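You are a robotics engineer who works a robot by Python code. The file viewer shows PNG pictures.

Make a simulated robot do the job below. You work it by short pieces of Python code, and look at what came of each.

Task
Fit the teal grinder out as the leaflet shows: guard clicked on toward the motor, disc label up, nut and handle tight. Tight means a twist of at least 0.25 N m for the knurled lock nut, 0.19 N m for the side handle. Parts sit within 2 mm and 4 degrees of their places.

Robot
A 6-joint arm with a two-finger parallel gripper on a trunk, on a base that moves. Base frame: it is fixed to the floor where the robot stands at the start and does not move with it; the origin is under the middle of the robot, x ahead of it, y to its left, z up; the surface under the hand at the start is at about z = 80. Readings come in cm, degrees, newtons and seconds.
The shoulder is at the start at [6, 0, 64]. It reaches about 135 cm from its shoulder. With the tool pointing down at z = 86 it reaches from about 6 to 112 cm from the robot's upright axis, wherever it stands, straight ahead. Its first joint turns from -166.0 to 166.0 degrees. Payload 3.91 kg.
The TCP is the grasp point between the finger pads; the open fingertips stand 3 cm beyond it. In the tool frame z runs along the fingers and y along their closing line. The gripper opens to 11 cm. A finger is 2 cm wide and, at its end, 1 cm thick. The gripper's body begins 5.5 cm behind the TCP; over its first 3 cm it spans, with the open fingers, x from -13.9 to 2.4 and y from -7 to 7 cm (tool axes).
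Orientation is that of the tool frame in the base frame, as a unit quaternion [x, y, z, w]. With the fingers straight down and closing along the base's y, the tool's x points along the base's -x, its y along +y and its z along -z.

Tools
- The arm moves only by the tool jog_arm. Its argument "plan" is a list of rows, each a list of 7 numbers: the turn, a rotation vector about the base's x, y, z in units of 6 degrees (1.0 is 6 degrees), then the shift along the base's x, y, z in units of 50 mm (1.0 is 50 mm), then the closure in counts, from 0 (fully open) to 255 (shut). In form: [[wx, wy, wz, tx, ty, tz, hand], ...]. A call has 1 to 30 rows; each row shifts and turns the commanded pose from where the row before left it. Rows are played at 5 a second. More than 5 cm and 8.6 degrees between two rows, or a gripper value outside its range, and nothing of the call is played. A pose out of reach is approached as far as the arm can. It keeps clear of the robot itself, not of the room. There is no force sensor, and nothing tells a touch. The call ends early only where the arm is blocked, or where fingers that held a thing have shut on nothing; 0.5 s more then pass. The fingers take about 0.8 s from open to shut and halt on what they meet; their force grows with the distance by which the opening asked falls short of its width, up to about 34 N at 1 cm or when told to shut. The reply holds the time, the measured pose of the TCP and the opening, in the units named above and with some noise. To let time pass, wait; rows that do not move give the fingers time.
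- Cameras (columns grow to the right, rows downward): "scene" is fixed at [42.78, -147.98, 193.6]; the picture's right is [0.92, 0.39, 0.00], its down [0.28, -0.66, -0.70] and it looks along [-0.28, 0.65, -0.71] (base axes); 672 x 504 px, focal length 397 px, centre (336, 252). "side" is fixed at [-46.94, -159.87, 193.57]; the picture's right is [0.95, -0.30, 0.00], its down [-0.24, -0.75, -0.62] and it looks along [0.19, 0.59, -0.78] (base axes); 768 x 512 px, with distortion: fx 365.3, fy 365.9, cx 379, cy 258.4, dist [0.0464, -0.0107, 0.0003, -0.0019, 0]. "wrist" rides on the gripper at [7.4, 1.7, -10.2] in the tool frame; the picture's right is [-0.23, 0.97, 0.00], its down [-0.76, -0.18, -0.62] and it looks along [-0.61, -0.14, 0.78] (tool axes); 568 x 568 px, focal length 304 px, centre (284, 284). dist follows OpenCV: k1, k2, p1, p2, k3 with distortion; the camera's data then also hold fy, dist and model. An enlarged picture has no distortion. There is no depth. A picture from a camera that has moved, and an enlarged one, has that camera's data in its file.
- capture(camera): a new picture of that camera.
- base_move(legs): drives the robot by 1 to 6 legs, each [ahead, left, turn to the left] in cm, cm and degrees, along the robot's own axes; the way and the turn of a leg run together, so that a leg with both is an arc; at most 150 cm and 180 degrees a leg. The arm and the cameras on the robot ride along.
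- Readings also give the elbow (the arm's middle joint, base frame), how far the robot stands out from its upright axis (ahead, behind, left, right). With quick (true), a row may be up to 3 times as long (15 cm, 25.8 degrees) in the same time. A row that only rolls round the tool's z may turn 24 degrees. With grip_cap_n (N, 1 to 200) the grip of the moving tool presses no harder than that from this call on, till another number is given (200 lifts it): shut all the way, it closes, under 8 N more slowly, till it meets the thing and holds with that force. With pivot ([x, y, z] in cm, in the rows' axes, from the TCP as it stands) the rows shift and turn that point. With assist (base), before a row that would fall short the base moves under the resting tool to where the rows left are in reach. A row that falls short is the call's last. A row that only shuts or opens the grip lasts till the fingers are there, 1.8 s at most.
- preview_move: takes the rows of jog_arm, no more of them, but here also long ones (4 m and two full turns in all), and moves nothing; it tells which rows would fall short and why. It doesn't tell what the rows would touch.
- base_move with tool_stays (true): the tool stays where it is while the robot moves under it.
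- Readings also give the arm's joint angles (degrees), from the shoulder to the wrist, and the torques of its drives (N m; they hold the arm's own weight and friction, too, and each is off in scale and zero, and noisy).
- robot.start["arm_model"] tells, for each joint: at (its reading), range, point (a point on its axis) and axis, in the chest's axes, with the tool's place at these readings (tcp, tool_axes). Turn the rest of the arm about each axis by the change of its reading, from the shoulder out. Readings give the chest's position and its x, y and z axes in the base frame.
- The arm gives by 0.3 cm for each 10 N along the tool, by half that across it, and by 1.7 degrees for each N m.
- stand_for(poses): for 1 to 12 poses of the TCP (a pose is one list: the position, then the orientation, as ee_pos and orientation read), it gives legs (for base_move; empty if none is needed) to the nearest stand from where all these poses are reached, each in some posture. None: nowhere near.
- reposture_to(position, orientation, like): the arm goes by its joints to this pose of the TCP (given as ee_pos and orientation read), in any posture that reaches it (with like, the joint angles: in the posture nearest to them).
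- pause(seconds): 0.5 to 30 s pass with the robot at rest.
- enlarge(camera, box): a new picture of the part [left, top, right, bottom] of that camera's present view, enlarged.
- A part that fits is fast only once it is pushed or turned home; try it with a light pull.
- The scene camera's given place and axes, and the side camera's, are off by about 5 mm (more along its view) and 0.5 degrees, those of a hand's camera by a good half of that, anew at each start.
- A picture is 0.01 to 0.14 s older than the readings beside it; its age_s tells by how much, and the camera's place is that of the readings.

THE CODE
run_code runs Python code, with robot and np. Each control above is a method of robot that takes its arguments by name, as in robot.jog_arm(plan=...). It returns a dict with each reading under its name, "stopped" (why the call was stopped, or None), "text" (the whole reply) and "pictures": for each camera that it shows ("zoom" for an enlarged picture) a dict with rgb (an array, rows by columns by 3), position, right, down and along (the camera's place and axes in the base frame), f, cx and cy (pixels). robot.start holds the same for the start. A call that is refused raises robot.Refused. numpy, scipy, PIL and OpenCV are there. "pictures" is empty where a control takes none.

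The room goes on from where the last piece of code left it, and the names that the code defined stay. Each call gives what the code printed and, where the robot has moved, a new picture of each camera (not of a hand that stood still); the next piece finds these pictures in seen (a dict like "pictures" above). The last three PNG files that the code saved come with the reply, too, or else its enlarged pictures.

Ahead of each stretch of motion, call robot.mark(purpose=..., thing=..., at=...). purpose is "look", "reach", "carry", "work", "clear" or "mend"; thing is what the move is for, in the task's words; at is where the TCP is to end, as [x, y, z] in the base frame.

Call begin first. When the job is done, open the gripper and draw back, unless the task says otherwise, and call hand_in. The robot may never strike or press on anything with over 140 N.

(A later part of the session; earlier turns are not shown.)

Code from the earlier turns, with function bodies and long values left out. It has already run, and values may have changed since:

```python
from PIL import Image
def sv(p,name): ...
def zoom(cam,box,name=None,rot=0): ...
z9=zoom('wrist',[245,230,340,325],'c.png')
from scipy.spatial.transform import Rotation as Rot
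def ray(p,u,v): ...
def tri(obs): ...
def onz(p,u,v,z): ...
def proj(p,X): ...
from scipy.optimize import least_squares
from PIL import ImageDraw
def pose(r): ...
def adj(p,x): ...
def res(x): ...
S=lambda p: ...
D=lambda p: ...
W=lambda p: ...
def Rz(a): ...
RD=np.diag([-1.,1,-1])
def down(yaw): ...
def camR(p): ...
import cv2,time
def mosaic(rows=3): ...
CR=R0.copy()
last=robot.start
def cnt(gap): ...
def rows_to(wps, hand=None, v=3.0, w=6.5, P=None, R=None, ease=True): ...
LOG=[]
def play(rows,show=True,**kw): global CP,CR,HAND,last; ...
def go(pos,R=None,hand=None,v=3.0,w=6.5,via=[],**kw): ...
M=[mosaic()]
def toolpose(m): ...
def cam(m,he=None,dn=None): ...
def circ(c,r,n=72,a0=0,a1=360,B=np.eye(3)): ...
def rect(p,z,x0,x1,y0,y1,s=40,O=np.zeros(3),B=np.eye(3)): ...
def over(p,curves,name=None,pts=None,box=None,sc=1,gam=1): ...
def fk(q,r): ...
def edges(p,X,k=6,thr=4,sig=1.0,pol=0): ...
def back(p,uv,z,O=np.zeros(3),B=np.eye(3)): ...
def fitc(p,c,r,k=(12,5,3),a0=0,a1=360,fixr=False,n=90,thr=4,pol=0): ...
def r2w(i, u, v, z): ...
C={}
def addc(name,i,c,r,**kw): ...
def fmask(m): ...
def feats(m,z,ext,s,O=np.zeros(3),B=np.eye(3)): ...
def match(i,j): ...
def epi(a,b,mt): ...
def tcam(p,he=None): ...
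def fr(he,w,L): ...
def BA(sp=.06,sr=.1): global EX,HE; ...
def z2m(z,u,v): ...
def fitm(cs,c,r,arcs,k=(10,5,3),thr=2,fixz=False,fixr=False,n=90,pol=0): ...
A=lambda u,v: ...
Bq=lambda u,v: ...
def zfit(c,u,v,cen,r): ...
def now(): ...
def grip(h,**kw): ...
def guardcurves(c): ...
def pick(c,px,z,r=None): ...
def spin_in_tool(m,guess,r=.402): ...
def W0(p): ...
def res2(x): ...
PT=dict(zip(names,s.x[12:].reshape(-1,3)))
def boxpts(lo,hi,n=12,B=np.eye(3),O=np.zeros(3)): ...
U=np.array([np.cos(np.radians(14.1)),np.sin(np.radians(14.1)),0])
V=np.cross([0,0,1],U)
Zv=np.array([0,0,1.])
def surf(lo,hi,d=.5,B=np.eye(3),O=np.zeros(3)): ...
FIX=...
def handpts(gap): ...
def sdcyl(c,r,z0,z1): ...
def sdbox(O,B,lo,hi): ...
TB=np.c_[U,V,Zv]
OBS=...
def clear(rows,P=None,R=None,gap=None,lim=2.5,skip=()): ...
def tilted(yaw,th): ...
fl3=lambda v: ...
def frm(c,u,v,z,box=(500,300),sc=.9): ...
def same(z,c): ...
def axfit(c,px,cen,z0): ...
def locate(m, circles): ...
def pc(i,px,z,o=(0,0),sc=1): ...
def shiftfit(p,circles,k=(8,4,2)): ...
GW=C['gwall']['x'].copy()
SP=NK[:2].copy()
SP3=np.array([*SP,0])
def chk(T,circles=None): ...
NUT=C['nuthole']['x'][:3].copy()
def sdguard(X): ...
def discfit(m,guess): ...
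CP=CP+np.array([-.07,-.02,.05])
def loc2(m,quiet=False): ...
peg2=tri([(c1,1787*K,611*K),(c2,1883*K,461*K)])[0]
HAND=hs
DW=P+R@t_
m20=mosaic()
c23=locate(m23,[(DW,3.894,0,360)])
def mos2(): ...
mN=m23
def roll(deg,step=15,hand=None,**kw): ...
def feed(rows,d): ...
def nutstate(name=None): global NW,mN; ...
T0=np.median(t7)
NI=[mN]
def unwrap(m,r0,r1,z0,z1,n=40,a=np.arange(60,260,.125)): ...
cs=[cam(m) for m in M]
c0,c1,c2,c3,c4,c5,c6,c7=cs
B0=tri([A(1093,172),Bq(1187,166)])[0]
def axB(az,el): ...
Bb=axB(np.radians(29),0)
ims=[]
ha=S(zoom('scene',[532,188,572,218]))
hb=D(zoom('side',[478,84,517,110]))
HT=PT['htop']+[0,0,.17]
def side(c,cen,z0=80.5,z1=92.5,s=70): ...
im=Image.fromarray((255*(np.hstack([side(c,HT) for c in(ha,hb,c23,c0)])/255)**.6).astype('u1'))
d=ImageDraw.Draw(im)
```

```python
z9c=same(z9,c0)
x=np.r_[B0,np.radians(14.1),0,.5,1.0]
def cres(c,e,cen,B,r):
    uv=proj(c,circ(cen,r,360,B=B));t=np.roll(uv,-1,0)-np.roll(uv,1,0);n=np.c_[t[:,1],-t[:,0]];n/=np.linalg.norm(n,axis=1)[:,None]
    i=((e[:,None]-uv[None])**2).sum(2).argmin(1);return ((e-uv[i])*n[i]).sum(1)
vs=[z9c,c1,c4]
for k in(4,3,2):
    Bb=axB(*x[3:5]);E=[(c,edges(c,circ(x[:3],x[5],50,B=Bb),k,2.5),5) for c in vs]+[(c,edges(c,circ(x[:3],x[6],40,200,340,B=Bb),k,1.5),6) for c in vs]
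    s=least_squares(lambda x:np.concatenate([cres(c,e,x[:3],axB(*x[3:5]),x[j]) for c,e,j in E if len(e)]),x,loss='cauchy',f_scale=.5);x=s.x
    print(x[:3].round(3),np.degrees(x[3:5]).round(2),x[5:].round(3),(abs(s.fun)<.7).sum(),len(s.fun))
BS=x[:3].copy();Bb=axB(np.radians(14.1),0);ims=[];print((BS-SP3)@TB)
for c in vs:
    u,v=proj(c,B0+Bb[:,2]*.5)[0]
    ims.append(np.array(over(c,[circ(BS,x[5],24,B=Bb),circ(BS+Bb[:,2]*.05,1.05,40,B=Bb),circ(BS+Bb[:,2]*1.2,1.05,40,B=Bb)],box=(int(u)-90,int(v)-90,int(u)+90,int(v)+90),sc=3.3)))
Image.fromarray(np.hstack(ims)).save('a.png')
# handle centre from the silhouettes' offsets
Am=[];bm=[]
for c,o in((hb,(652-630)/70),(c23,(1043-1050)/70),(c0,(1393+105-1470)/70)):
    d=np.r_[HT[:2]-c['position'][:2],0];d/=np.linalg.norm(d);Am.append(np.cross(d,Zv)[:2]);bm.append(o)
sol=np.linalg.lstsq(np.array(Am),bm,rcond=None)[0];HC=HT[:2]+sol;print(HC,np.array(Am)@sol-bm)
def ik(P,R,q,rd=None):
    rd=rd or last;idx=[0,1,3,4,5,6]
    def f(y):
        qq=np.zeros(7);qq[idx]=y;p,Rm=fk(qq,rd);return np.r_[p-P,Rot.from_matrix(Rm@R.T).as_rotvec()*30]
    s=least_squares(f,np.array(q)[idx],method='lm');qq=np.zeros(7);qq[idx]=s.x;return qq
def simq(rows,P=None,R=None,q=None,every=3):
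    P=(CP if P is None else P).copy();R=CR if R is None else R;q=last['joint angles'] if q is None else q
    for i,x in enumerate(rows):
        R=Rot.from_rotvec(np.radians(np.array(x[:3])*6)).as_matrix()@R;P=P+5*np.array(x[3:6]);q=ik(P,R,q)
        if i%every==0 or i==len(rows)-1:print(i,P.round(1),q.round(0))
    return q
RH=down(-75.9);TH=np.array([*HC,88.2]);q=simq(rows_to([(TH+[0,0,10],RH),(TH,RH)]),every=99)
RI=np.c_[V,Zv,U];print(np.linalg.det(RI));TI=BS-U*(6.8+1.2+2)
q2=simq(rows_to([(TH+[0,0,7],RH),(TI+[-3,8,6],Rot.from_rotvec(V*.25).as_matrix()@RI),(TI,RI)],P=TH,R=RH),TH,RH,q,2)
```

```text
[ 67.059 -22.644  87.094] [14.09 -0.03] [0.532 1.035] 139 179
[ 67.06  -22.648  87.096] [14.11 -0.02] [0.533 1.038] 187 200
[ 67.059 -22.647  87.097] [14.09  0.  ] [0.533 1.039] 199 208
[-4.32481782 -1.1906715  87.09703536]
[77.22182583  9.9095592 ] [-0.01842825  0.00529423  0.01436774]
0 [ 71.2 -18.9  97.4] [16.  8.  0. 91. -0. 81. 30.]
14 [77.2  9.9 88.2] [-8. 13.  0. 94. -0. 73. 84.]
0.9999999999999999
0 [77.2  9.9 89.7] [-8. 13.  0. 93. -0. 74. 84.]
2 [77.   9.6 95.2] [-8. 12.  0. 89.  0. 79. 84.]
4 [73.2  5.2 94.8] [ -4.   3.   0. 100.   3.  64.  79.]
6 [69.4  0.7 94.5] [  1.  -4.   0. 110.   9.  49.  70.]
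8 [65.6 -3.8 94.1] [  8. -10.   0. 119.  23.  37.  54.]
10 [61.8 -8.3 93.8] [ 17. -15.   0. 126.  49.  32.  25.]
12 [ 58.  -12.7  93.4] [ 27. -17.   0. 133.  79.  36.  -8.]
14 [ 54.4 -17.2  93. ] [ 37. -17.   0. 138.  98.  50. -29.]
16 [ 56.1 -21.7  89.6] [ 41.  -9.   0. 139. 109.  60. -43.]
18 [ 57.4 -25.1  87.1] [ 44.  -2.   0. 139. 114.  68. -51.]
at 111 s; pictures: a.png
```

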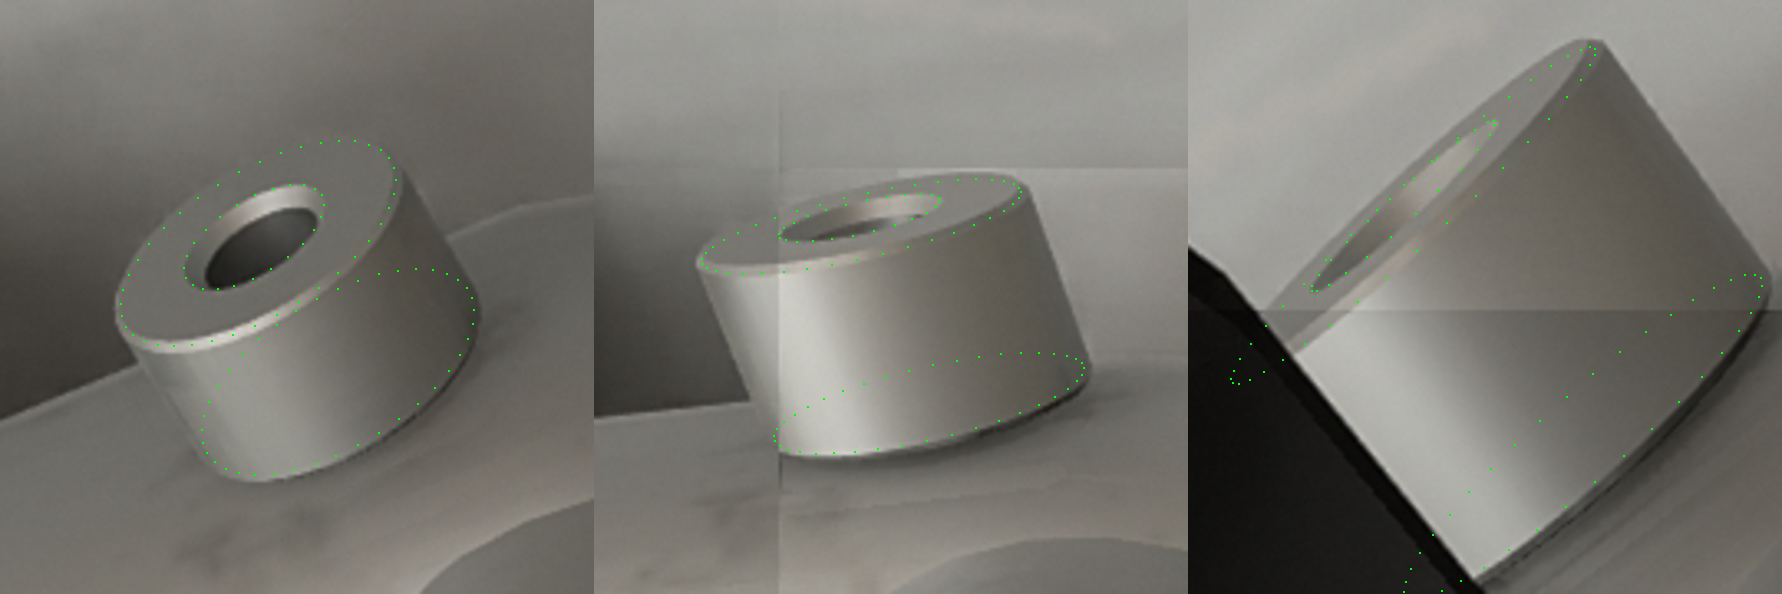

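```python
OBS.update(handle=sdcyl(HC,1.7,81,91.3),nut=sdcyl(SP,2.0,94,95.3))
TH=np.array([*HC,88.5]);HH=np.array([*HC,95.2]);h5=cnt(5.2)
hs=HAND;HAND=h5;up=CP+[0,0,2.6]
ra=rows_to([(up,CR)],v=1.3)[:-1];pe=CP+5*np.sum(np.array(ra)[:,3:6],0)
rb=rows_to([(up+[.2,1,.3],down(-47)),([75.5,2,99.5],down(-69)),(HH+[-.1,-.6,1.6],RH),(HH,RH)],P=pe,v=3.2)
HAND=hs;clear(ra+rb);clear([[0]*7],TH,RH,gap=5.2)
robot.mark(purpose='clear',thing='lock nut',at=fl3(up))
play([[0,0,0,0,0,0,h5]]+ra);nutstate('b.png');NI.append(mN)
robot.mark(purpose='reach',thing='side handle',at=fl3(TH))
play(rb);now();m24=mosaic();m24['dn']=M[6]['dn'];c24=cam(m24)
over(c24,[circ([*HC,91.2],1.6),circ([*HC,81.5],2.1)]+[circ(C[n]['x'][:3],C[n]['x'][3]) for n in('gpeg','screw1','screw2')],'a.png',box=(0,200,2000,1400),sc=.65)
ims=[np.vstack([unwrap(m,2.0,2.0,95.27,93.8,110,a=np.arange(60,200,.125)),np.zeros((6,1120,3),'u1')]) for m in NI[-2:]]
Image.fromarray(np.vstack(ims)).save('c.png')
```

```text
14 rows {('fing', 'disc'): (0.61, 0), ('fing', 'nut'): (0.55, 0), ('fing', 'neck'): (2.32, 0), ('fing', 'spindle'): (2.05, 0), ('fing', 'guard'): (1.69, 0), ('fing', 'flange'): (1.46, 0), ('fing', 'handle'): (1.38, 13)}
1 rows {('fing', 'handle'): (0.9, 0)}
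t 112.5 pos [ 70.76 -20.24  99.2 ] err [-0.12  0.04 -0.07] rot err [-0.42  0.18  0.08] gap 5.23 stop None 
  q [17.3, 7.8, 0.0, 89.1, -0.4, 82.9, 27.6] tq [-0.61, -36.71, 1.41, -20.78, 0.21, 0.03, -0.17]
loc [-0.     0.035 -0.007] [-0.02  0.05  0.  ] inl 74 76 tool-CP [-0.075  0.013  0.064]
[-0.266 -0.007  4.163  1.96 ] inl 155 164
nut on axis [-4.0000e-03 -2.0000e-03  9.5264e+01] gap to disc -0.01 tcp [-0.158  0.171 99.336]
t 116.1 pos [77.31 10.   95.12] err [ 0.09  0.09 -0.08] rot err [-0.29  0.37 -0.29] gap 5.23 stop None 
  q [-8.0, 12.1, 0.0, 88.0, -0.2, 80.1, 84.2] tq [0.95, -41.81, 2.27, -21.31, 0.23, 0.02, -0.21]
cam-tool [77.2   9.9  95.23] d [-0.02 -0.01  0.03] drot [-0.25  0.29 -0.18]
at 116 s; pictures: scene, wrist, side, b.png, a.png, c.png
```

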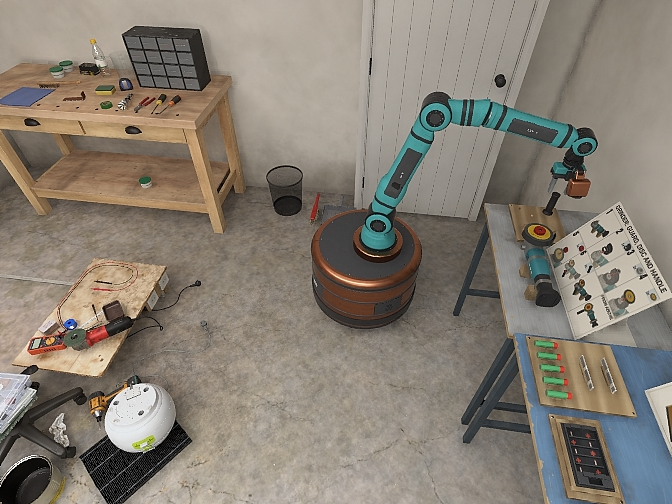

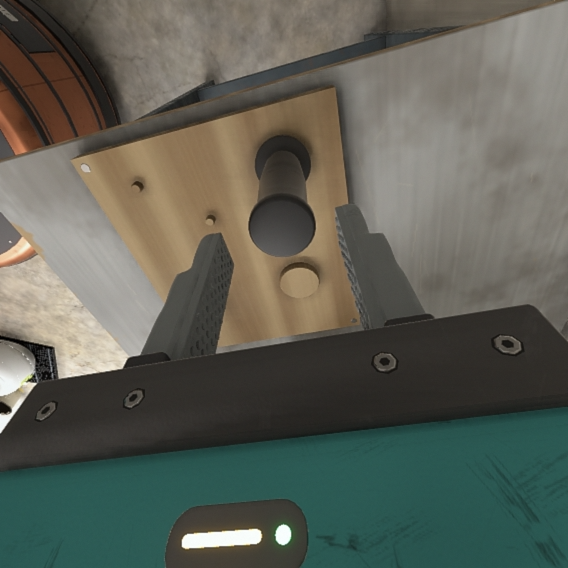

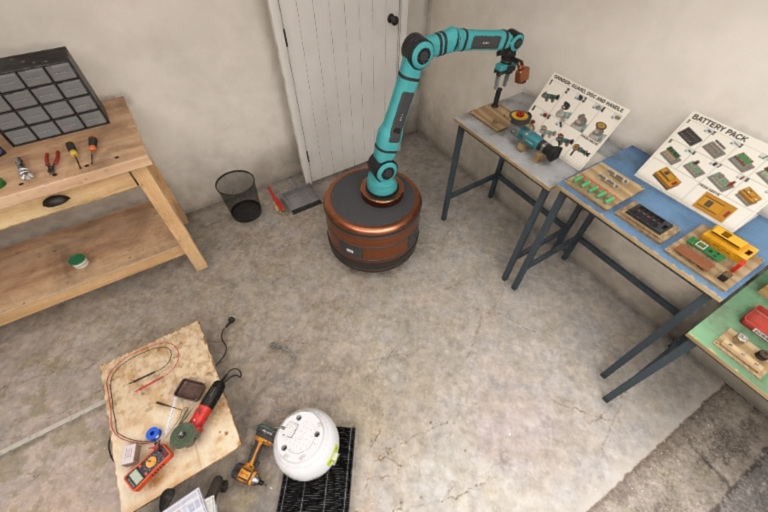

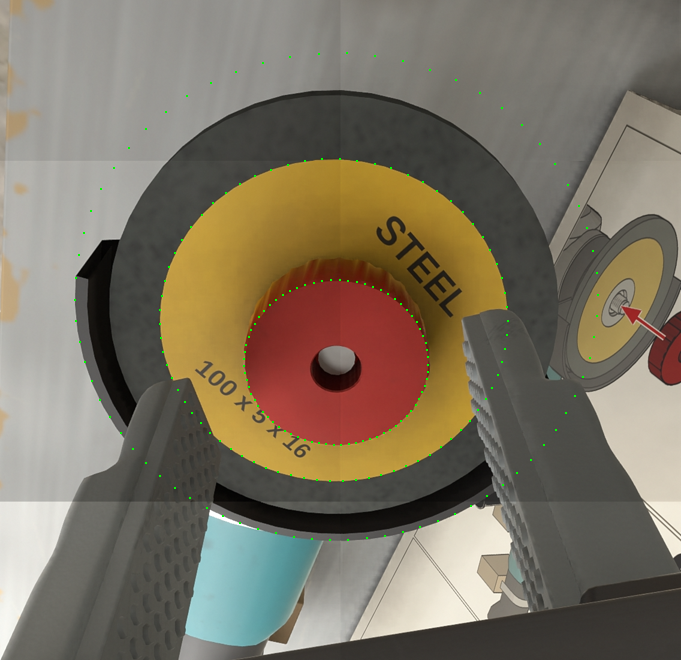

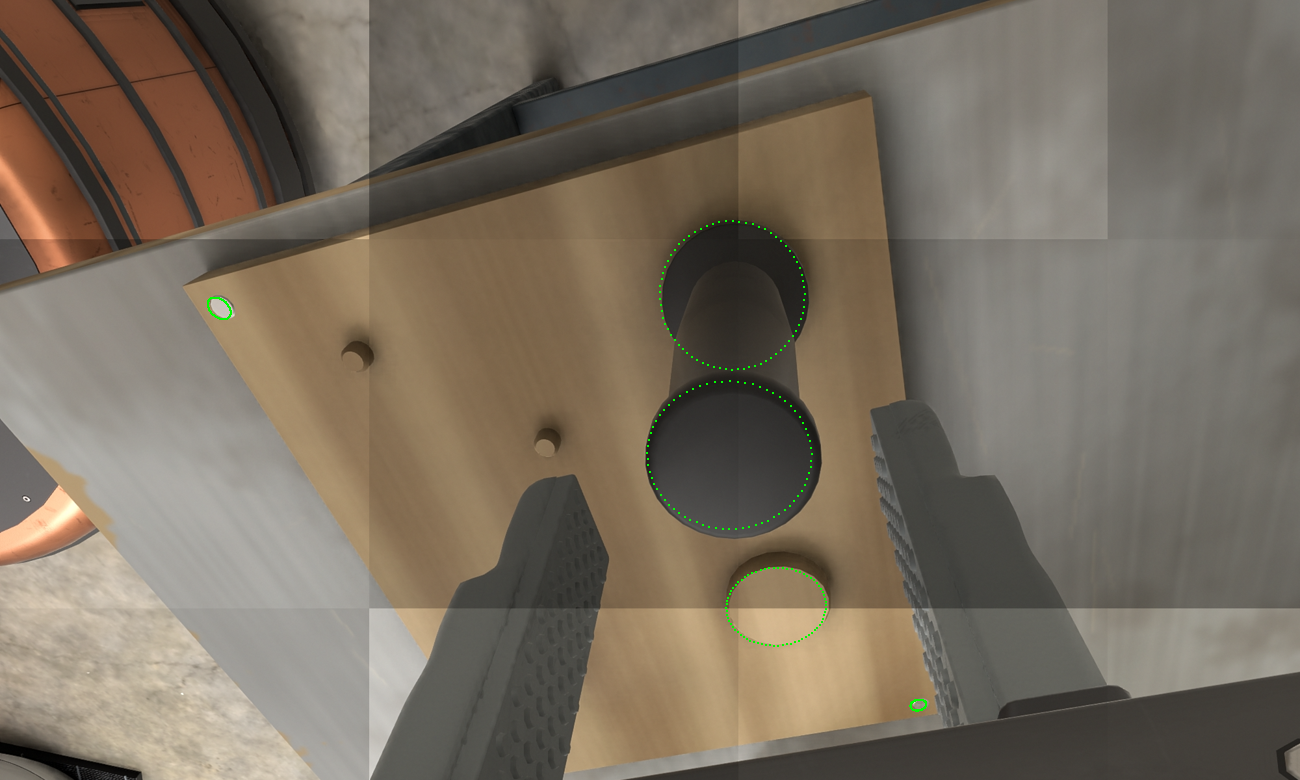

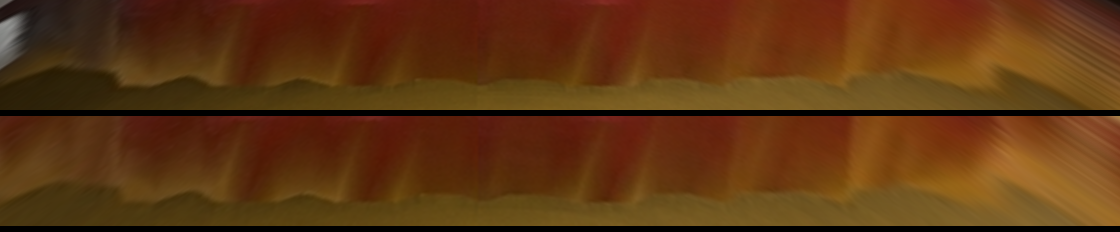

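```python
TRC=[(C['gpeg']['x'][:3],1.835,170,370),(C['screw1']['x'][:3],.312,0,360),(C['screw2']['x'][:3],.327,0,360)]
c24=locate(m24,TRC);P,R=c24['tool']
hc=fitm([c24],[*HC,81.47],2.1,[(10,200)],k=(6,3,2),fixz=True);ht=fitm([c24],[*hc[:2],91.15],1.68,[(190,380)],k=(10,4,2),fixz=True)
print('tilt',np.degrees(Rot.from_matrix(R@CR.T).as_rotvec()))
HC=hc[:2].copy();TH=np.array([*HC,88.5]);dR=Rot.from_matrix(R@CR.T).as_rotvec();CP=P.copy();CR=R.copy()
go(TH,RH,via=[(TH+[0,0,5.7],RH)],v=1.7)
m25=mosaic();m25['dn']=m24['dn'];c25=locate(m25,TRC[:2]+[(hc[:3],hc[3],30,180)]);P,R=c25['tool'];print(R.T@(hc[:3]-P),R.T@(np.r_[HC,91.15]-P),np.degrees(Rot.from_matrix(R@CR.T).as_rotvec()))
over(c25,[circ([*HC,91.15],ht[3]),circ(hc[:3],hc[3])]+[circ(C[n]['x'][:3],C[n]['x'][3]) for n in('gpeg','screw1','screw2')],'a.png',box=(0,400,2000,1500),sc=.65,gam=.7);
```

```text
loc [ 0.019  0.054 -0.   ] [ 0.02  0.01 -0.13] inl 230 253 tool-CP [-0.005  0.04   0.032]
[77.24   9.764 81.47   2.136] inl 81 81
[77.24   9.712 91.15   1.726] inl 84 87
tilt [-0.22817032  0.29998448 -0.31019366]
t 117.5 pos [77.23  9.62 88.51] err [-0.01 -0.14  0.01] rot err [-0.09  0.07  0.28] gap 5.23 stop None 
  q [-7.8, 12.8, 0.0, 94.0, -0.1, 72.9, 83.5] tq [0.51, -41.95, 1.9, -20.15, 0.03, -0.08, -0.05]
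loc [ 0.097 -0.117  0.068] [-0.   -0.06 -0.28] inl 146 161 tool-CP [-0.056 -0.118  0.067]
[0.10350629 0.068398   7.0969063 ] [ 0.09966616  0.08866062 -2.58307174] [ 0.00713928 -0.12186013 -0.03165335]
at 118 s; pictures: scene, wrist, side, a.png
```

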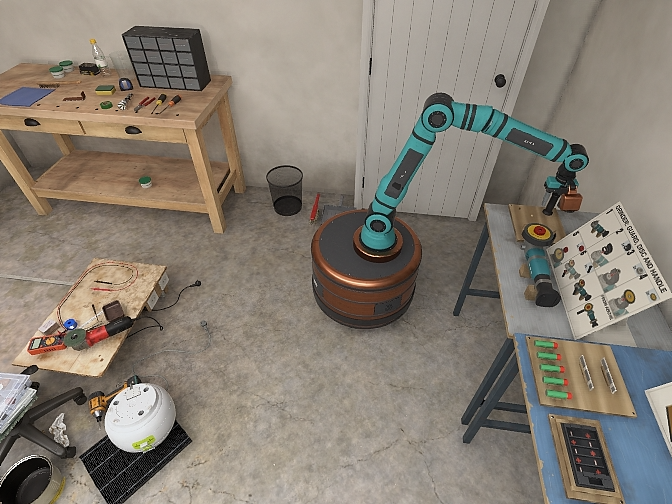

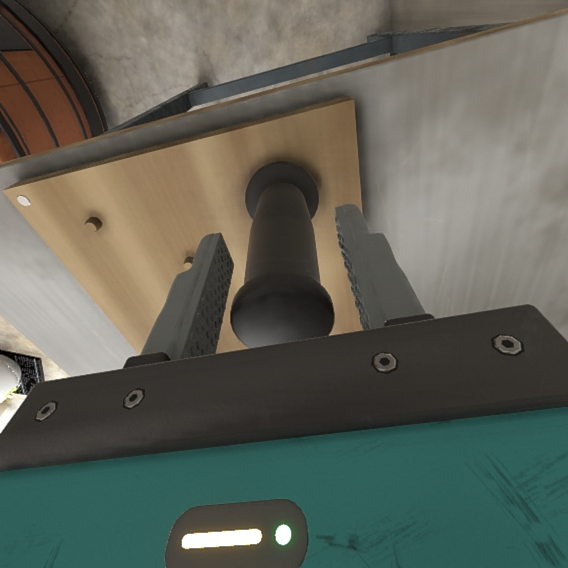

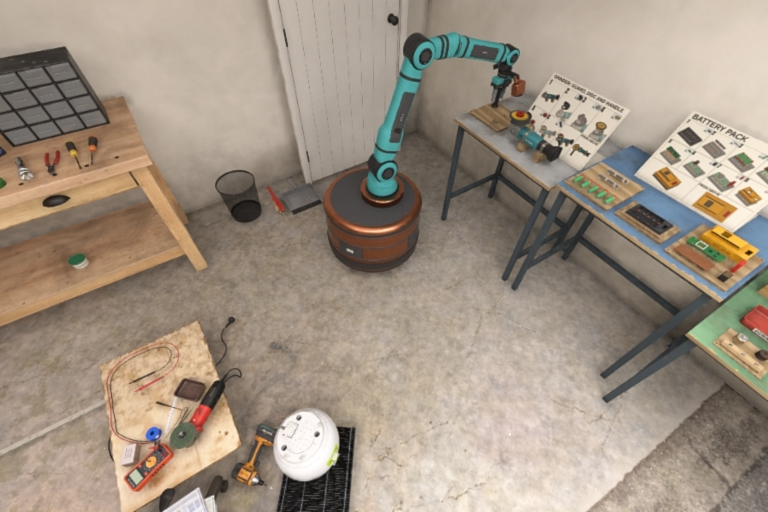

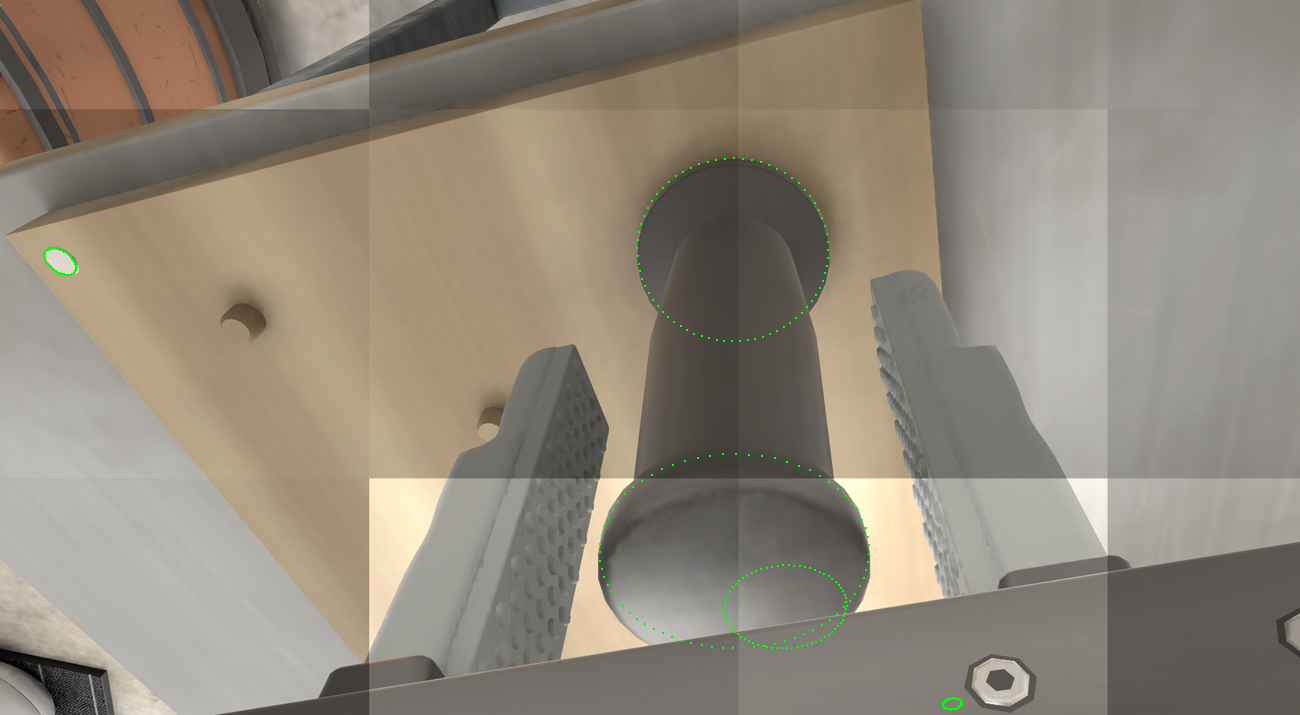

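```python
c20=locate(m20,[(NUT,.551,0,360),(NUT,1.96,0,360),TRC[1]])
hc=fitm([c24,c25,c2,c0,c20],hc[:3],2.12,[(30,180),(30,180),(190,310),(160,240),(150,230)],k=(6,3,2))
P,R=c25['tool'];d=(hc[:3]-P)*[1,1,0];print(R.T@(hc[:3]-P));HC=hc[:2].copy()
r=play([[0,0,0,*map(float,d*.85/5),HAND],[0,0,0,0,0,0,255.]]);m26=mosaic();m26['dn']=m25['dn']
c26=locate(m26,[TRC[1],(hc[:3],hc[3],30,180),(peg2,.3,0,360)]);P,R=c26['tool'];HB=R.T@(hc[:3]-P);print(HB)
over(c26,[circ(hc[:3],hc[3])],'a.png',box=(600,500,1700,1500),sc=.8,gam=.7);zoom('side',[478,84,517,110],'b.png');
```

```text
loc [-0.166  0.043 -0.094] [-0.17 -0.11  0.1 ] inl 162 234 tool-CP [-9.838 -4.437 -1.841]
[77.236  9.847 81.649  2.105] inl 234 277
[0.18519837 0.08502741 6.91820065]
t 118.4 pos [77.29  9.83 88.47] err [ 0.01 -0.1  -0.03] rot err [-0.18  0.14  0.28] gap 3.21 stop None 
  q [-7.9, 13.0, 0.0, 93.9, -0.2, 73.0, 83.6] tq [0.73, -42.9, 1.82, -20.41, 0.25, 0.08, -0.03]
loc [ 0.017  0.034 -0.192] [-0.01  0.06 -0.25] inl 152 169 tool-CP [-0.03  -0.134 -0.044]
[6.34924727e-02 4.39611575e-03 6.80726877e+00]
at 118 s; pictures: scene, wrist, side, a.png, b.png
```

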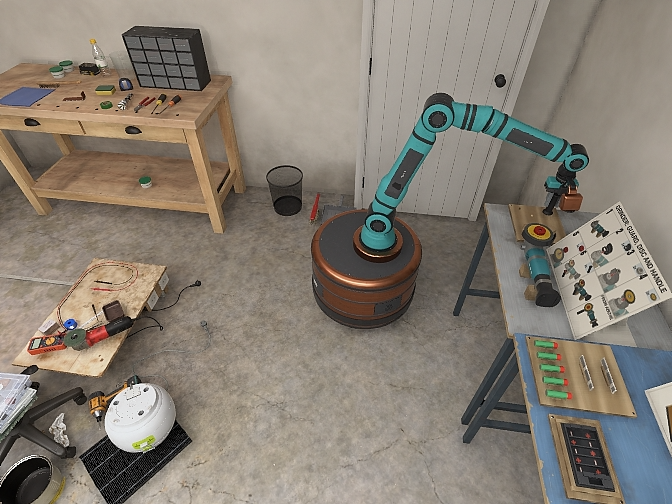

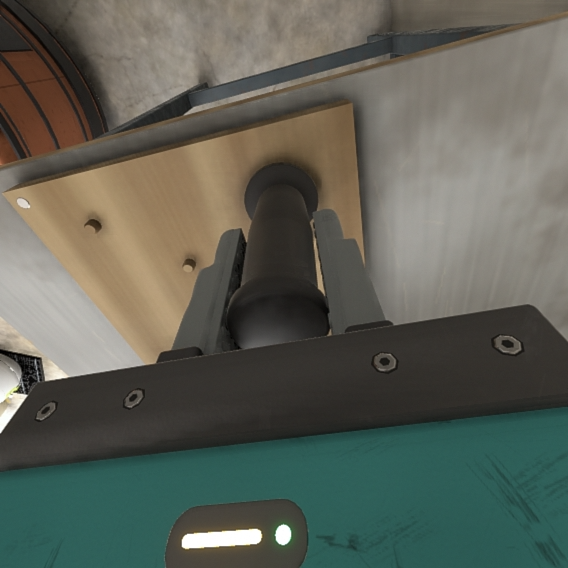

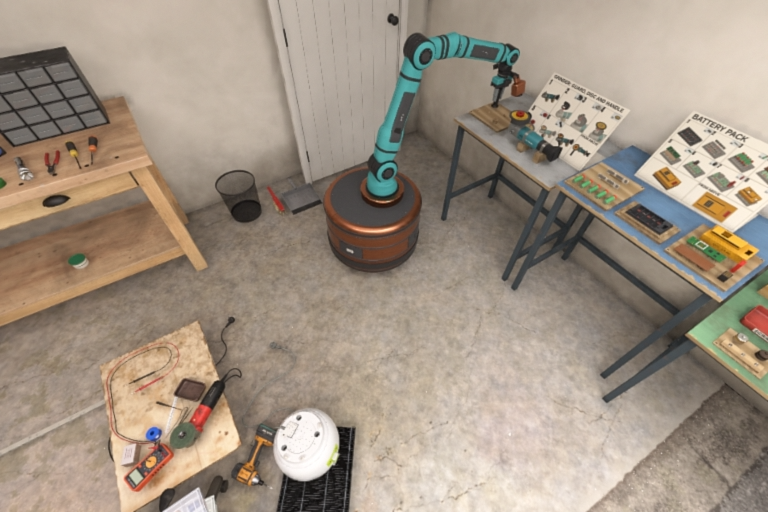

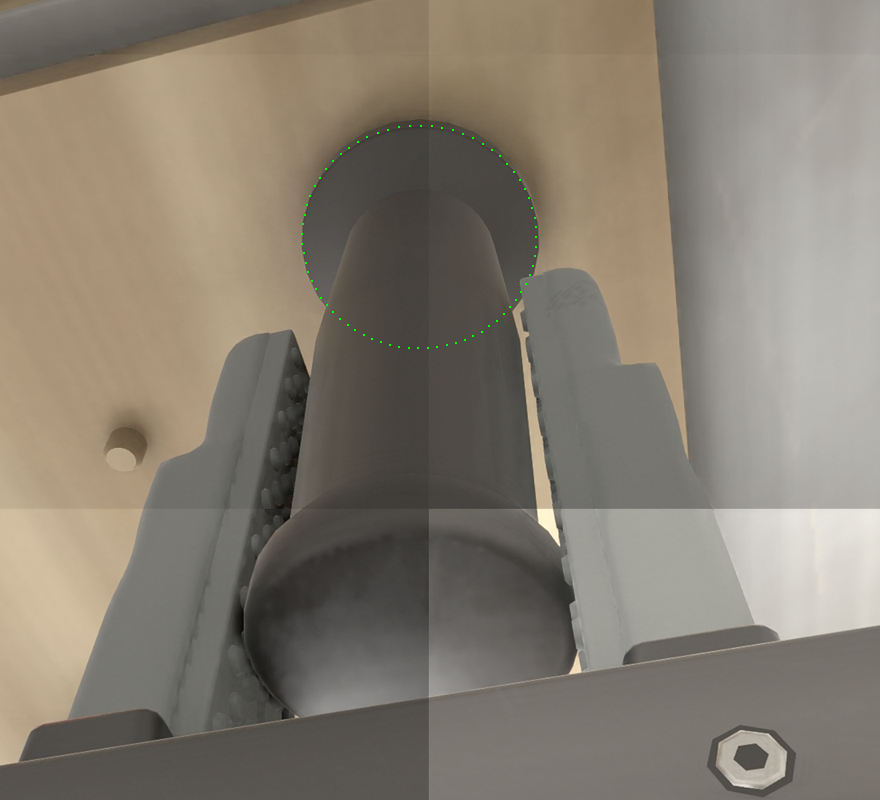

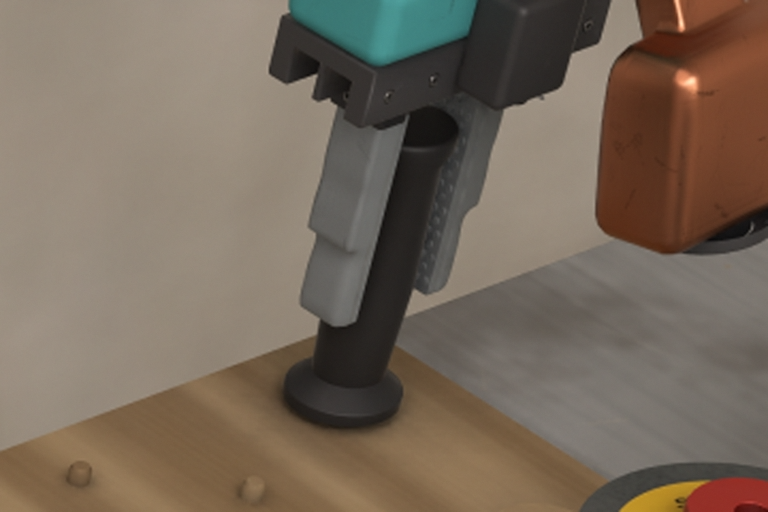

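```python
FIX['held']=np.vstack([circ([0,0,z],r,24) for z,r in((7,2.1),(6.5,2.1),(5,1.5),(3,1.5),(8.3,.4))])
CP=CP+np.array([-.03,-.1,0])
TI=BS-U*(7.0+1.2+2.0)
def pit(a):return Rot.from_rotvec(-V*np.radians(a)).as_matrix()@RH
print(np.abs(pit(90)-RI).max())
ra=rows_to([(CP+[0,0,2.4],RH)],v=.9)[:-1];pe=CP+5*np.sum(np.array(ra)[:,3:6],0)
rb=rows_to([(pe+[-.2,-.1,2],pit(2)),([70,4.5,95],pit(25)),([59,-8,95],pit(60)),([55.3,-18.5,91.5],pit(82)),(TI+[-1.5,.3,.5],pit(89)),(TI,RI)],P=pe,R=RH,v=2.3,w=5)
clear(ra+rb,gap=3.3,skip=('handle',),lim=4);simq(ra+rb);print(robot.preview_move(plan=ra+rb)['text'])
TE=BS-U*7.0
clear([[*map(float,U*2),0,0,0,0]]*30,TE,RI,gap=4.6,skip=('handle',),lim=5)
```

```text
1.869139644025193e-16
26 rows {('held', 'table'): (0.13, 0), ('held', 'tray'): (-0.6, 0), ('held', 'motor'): (2.72, 25), ('held', 'disc'): (3.9, 21), ('held', 'guard'): (3.14, 23), ('held', 'neck'): (3.57, 25)}
0 [77.3  9.8 88.9] [-8. 13.  0. 93.  0. 73. 84.]
3 [77.1  9.8 91.6] [-8. 12.  0. 92.  0. 75. 84.]
6 [73.1  6.8 93.9] [ -5.   3.   0. 101.   3.  61.  80.]
9 [68.6  2.9 95. ] [ -0.  -6.   0. 111.   9.  46.  71.]
12 [64.1 -2.2 95. ] [  7. -13.   0. 121.  28.  33.  50.]
15 [59.6 -7.4 95. ] [ 18. -18.   0. 130.  64.  30.  12.]
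18 [ 57.1 -13.4  93.2] [ 29. -17.   0. 136.  94.  41. -22.]
21 [ 55.4 -19.4  90.9] [ 40. -12.   0. 139. 108.  57. -40.]
24 [ 56.1 -24.9  87.4] [ 45.  -4.   0. 139. 113.  68. -50.]
25 [ 57.2 -25.1  87.1] [ 44.  -2.   0. 138. 114.  69. -51.]
every row is in reach
30 rows {('body', 'table'): (4.72, 1), ('held', 'table'): (4.8, 29), ('held', 'disc'): (4.37, 1), ('held', 'motor'): (-0.48, 0), ('held', 'neck'): (0.43, 29), ('held', 'spindle'): (3.7, 0), ('held', 'guard'): (2.83, 1), ('held', 'flange'): (2.9, 0), ('fing', 'table'): (2.97, 28), ('fing', 'disc'): (4.64, 0), ('fing', 'motor'): (4.96, 0), ('fing', 'guard'): (3.17, 27), ('box', 'table'): (4.65, 13)}
at 118 s; pictures: scene, wrist, side
```

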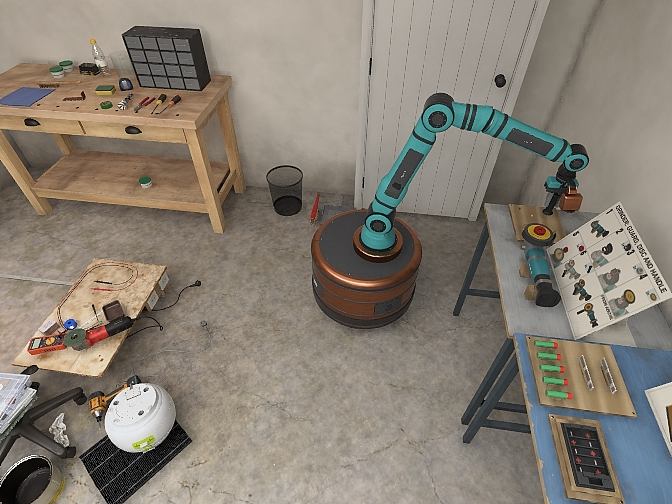

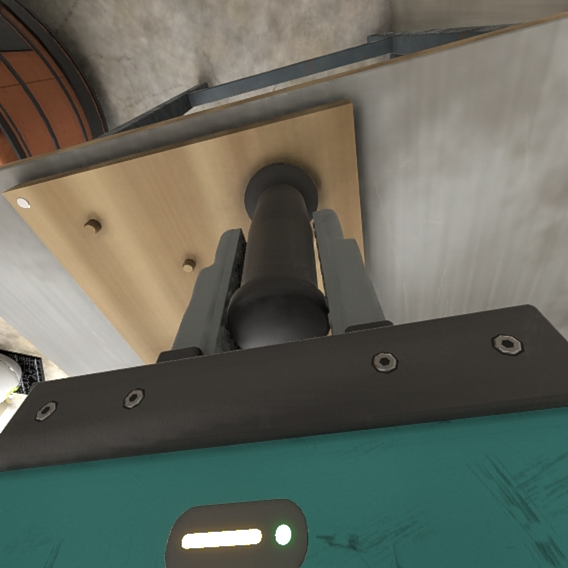

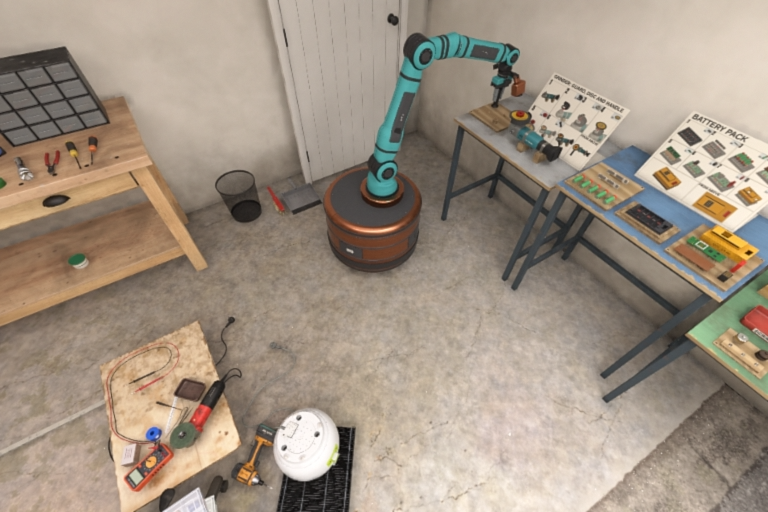

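```python
robot.mark(purpose='carry',thing='side handle',at=fl3(BS-U*7.9))
r=play(ra+rb);now();print(r["joints allow a turn about the tool's z of"])
m27=mosaic();c27=cam(m27);P,R=c27['tool']
over(c27,[circ(P+R@HB,2.105,B=R),circ(BS,1.04,B=Bb),circ(DW,5),circ(GW[:3],GW[3])],'a.png',box=(0,0,2272,1500),sc=.55,gam=.8)
def fixedz():
    sa=S(zoom('scene',[500,250,540,280]));sb=D(zoom('side',[487,130,526,156]));return sa,sb
sa,sb=fixedz();sv(sa,'b.png');sv(sb,'c.png')
```

```text
t 124.6 pos [ 57.19 -25.26  87.03] err [ 0.02 -0.13 -0.07] rot err [-0.15 -0.19  0.09] gap 3.21 stop None 
  q [44.0, -2.5, 0.0, 138.6, 114.3, 68.7, -51.0] tq [0.34, -22.79, 1.64, -16.7, 1.36, 1.22, -0.18]
cam-tool [ 57.19 -25.25  87.08] d [ 0.03 -0.12 -0.02] drot [-0.11 -0.25 -0.03]
[220.0, -120.0]
at 125 s; pictures: scene, wrist, side, a.png, b.png, c.png
```

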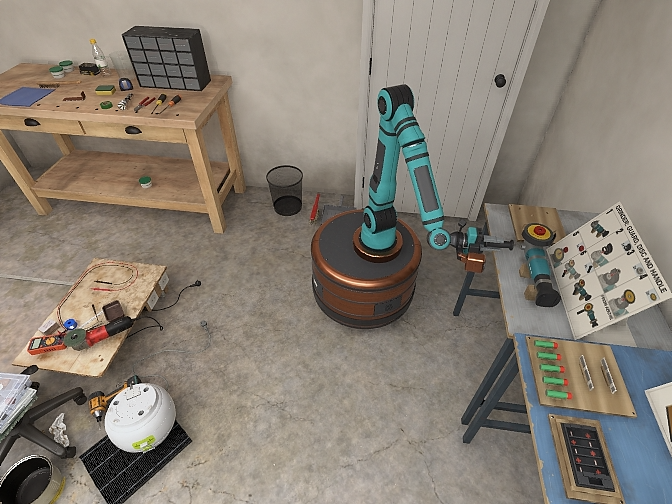

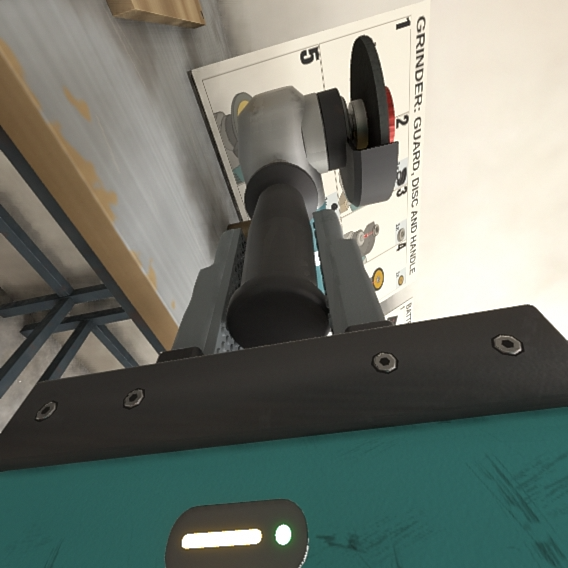

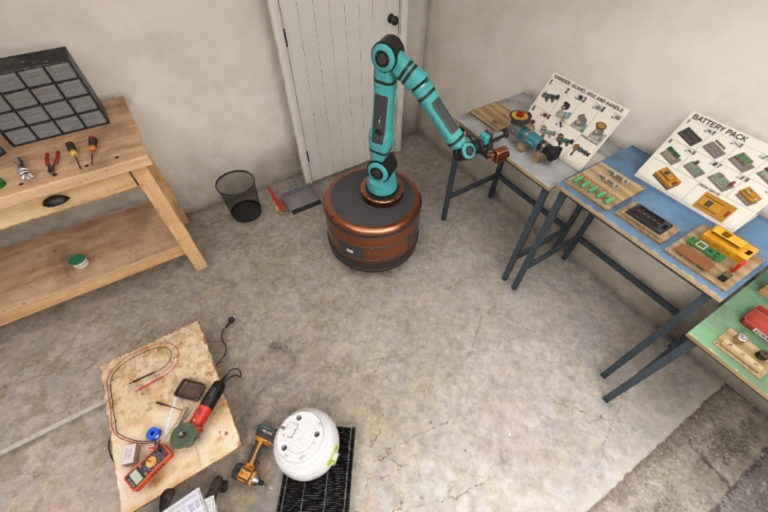

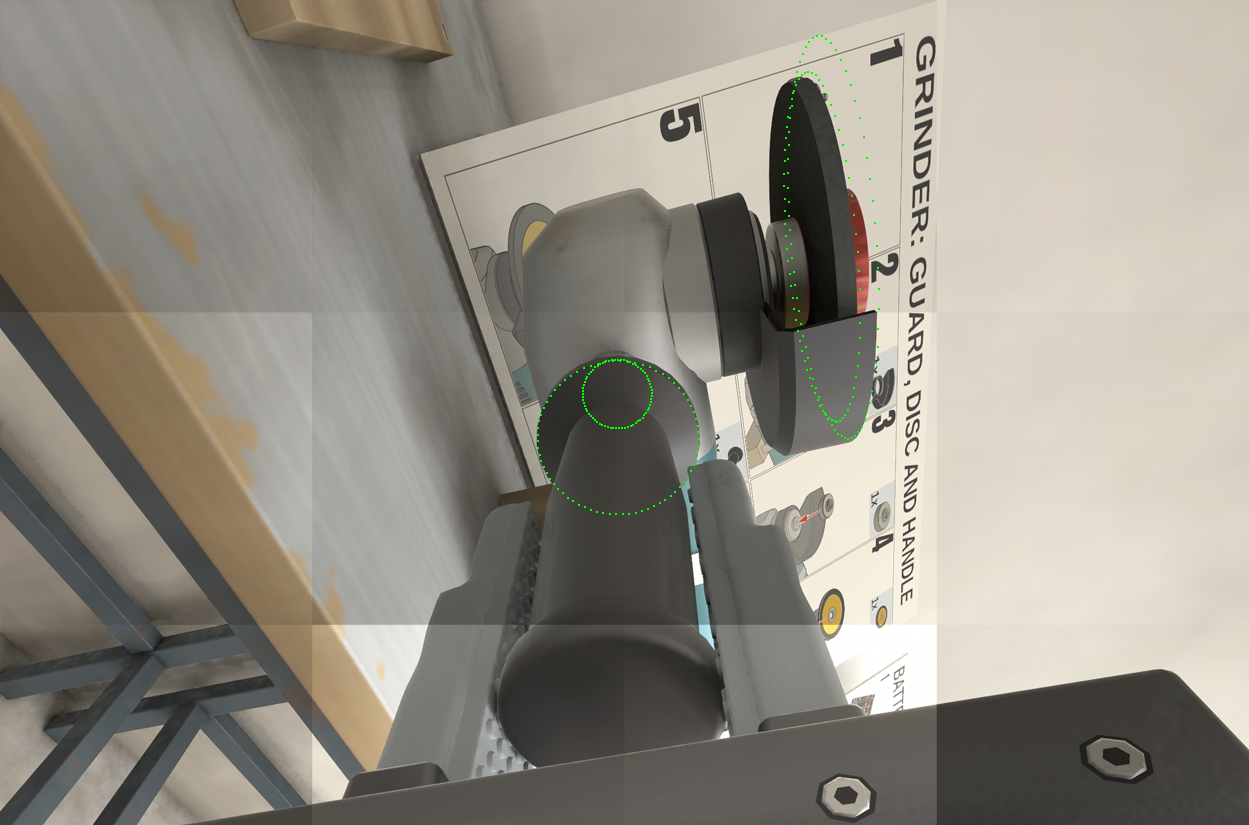

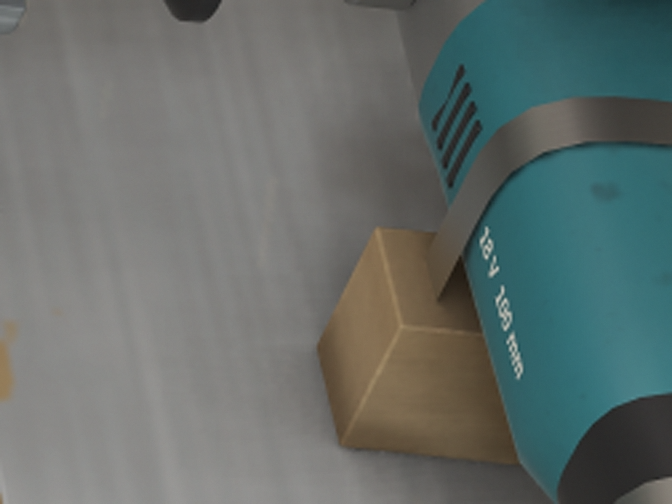

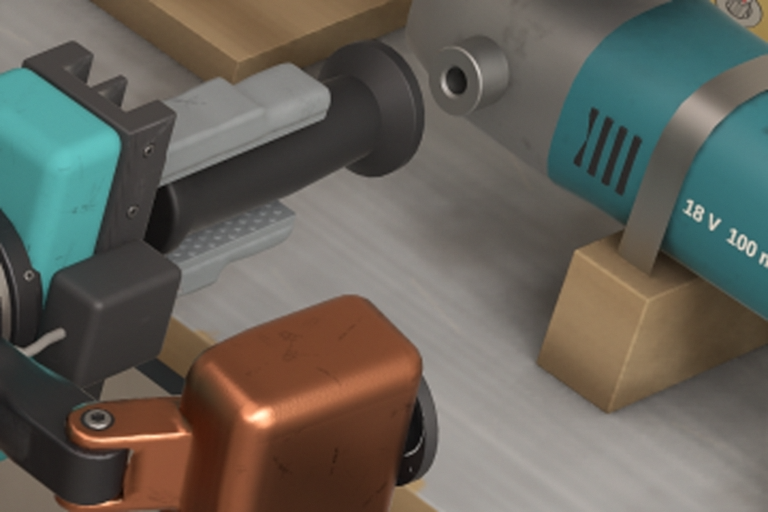

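```python
c27=loc2(m27);P,R=c27['tool'];print('collar',((P+R@HB-BS)@TB).round(3),'tcp',((P-BS)@TB).round(3),'axis',np.degrees(R[:,2]@TB).round(2))
def fixedz():
    sa=S(zoom('scene',[492,231,532,261]));sb=D(zoom('side',[487,124,520,146]));return sa,sb
def shiftfit(p,circles,k=(7,4,2),sig=2.2):
    q=dict(p)
    for kk in k:
        rows=[];b=[]
        for x,r,a0,a1,B in circles:
            e=edges(q,circ(x,r,60,a0,a1,B),kk,1,sig=sig);uv=proj(q,circ(x,r,720,B=B));t=np.gradient(uv,axis=0);n=np.c_[t[:,1],-t[:,0]];n/=np.linalg.norm(n,axis=1)[:,None]
            for a in e:i=np.argmin(((uv-a)**2).sum(1));rows.append(n[i]);b.append(n[i]@(a-uv[i]))
        s=least_squares(lambda d:np.array(rows)@d-b,[0,0],loss='cauchy');q['cx']+=s.x[0];q['cy']+=s.x[1]
    print('shift',round(q['cx']-p['cx'],2),round(q['cy']-p['cy'],2));return q
sa,sb=fixedz();BC=[(BS,.533,0,360,Bb),(BS+U*.03,1.07,0,360,Bb)]
sa=shiftfit(sa,BC);sb=shiftfit(sb,BC);FS=[(p['cx'],p['cy']) for p in(sa,sb)]
def hcurves(P,R):return [circ(P+R@[HB[0],HB[1],z],r,n,B=R) for z,r,n in((6.7,2.105,50),(7.0,2.105,50),(7.8,.4,16),(2.85,1.5,30),(-2.3,1.7,30))]
for p,nm in((sa,'b.png'),(sb,'c.png')):over(p,hcurves(P,R)+[circ(BS,.533,20,B=Bb),circ(BS,1.04,36,B=Bb)],nm,sc=1.8,gam=.7,box=(0,80,p['rgb'].shape[1],420))
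over(c27,[circ(P+R@HB,2.105,B=R),circ(BS+U*.06,1.1,B=Bb),circ(DW,5),circ(GW[:3],GW[3]),circ(P+R@[HB[0],HB[1],-2.3],1.7,B=R)],'a.png',box=(850,100,1650,1400),sc=.9,gam=.7);
```

```text
loc2 [-0.016  0.07   0.028] [ 0.03 -0.04  0.08] sd [0.05  0.067 0.072] inl 97 116 tool-CP [ 0.01  -0.051  0.007] rot [-0.08 -0.29  0.05]
collar [-3.395  0.017  0.042] tcp [-1.0203e+01 -5.2000e-02  7.0000e-03] axis [5.73e+01 5.00e-02 2.60e-01]
shift -1.51 3.34
shift -1.12 4.19
at 125 s; pictures: b.png, c.png, a.png
```

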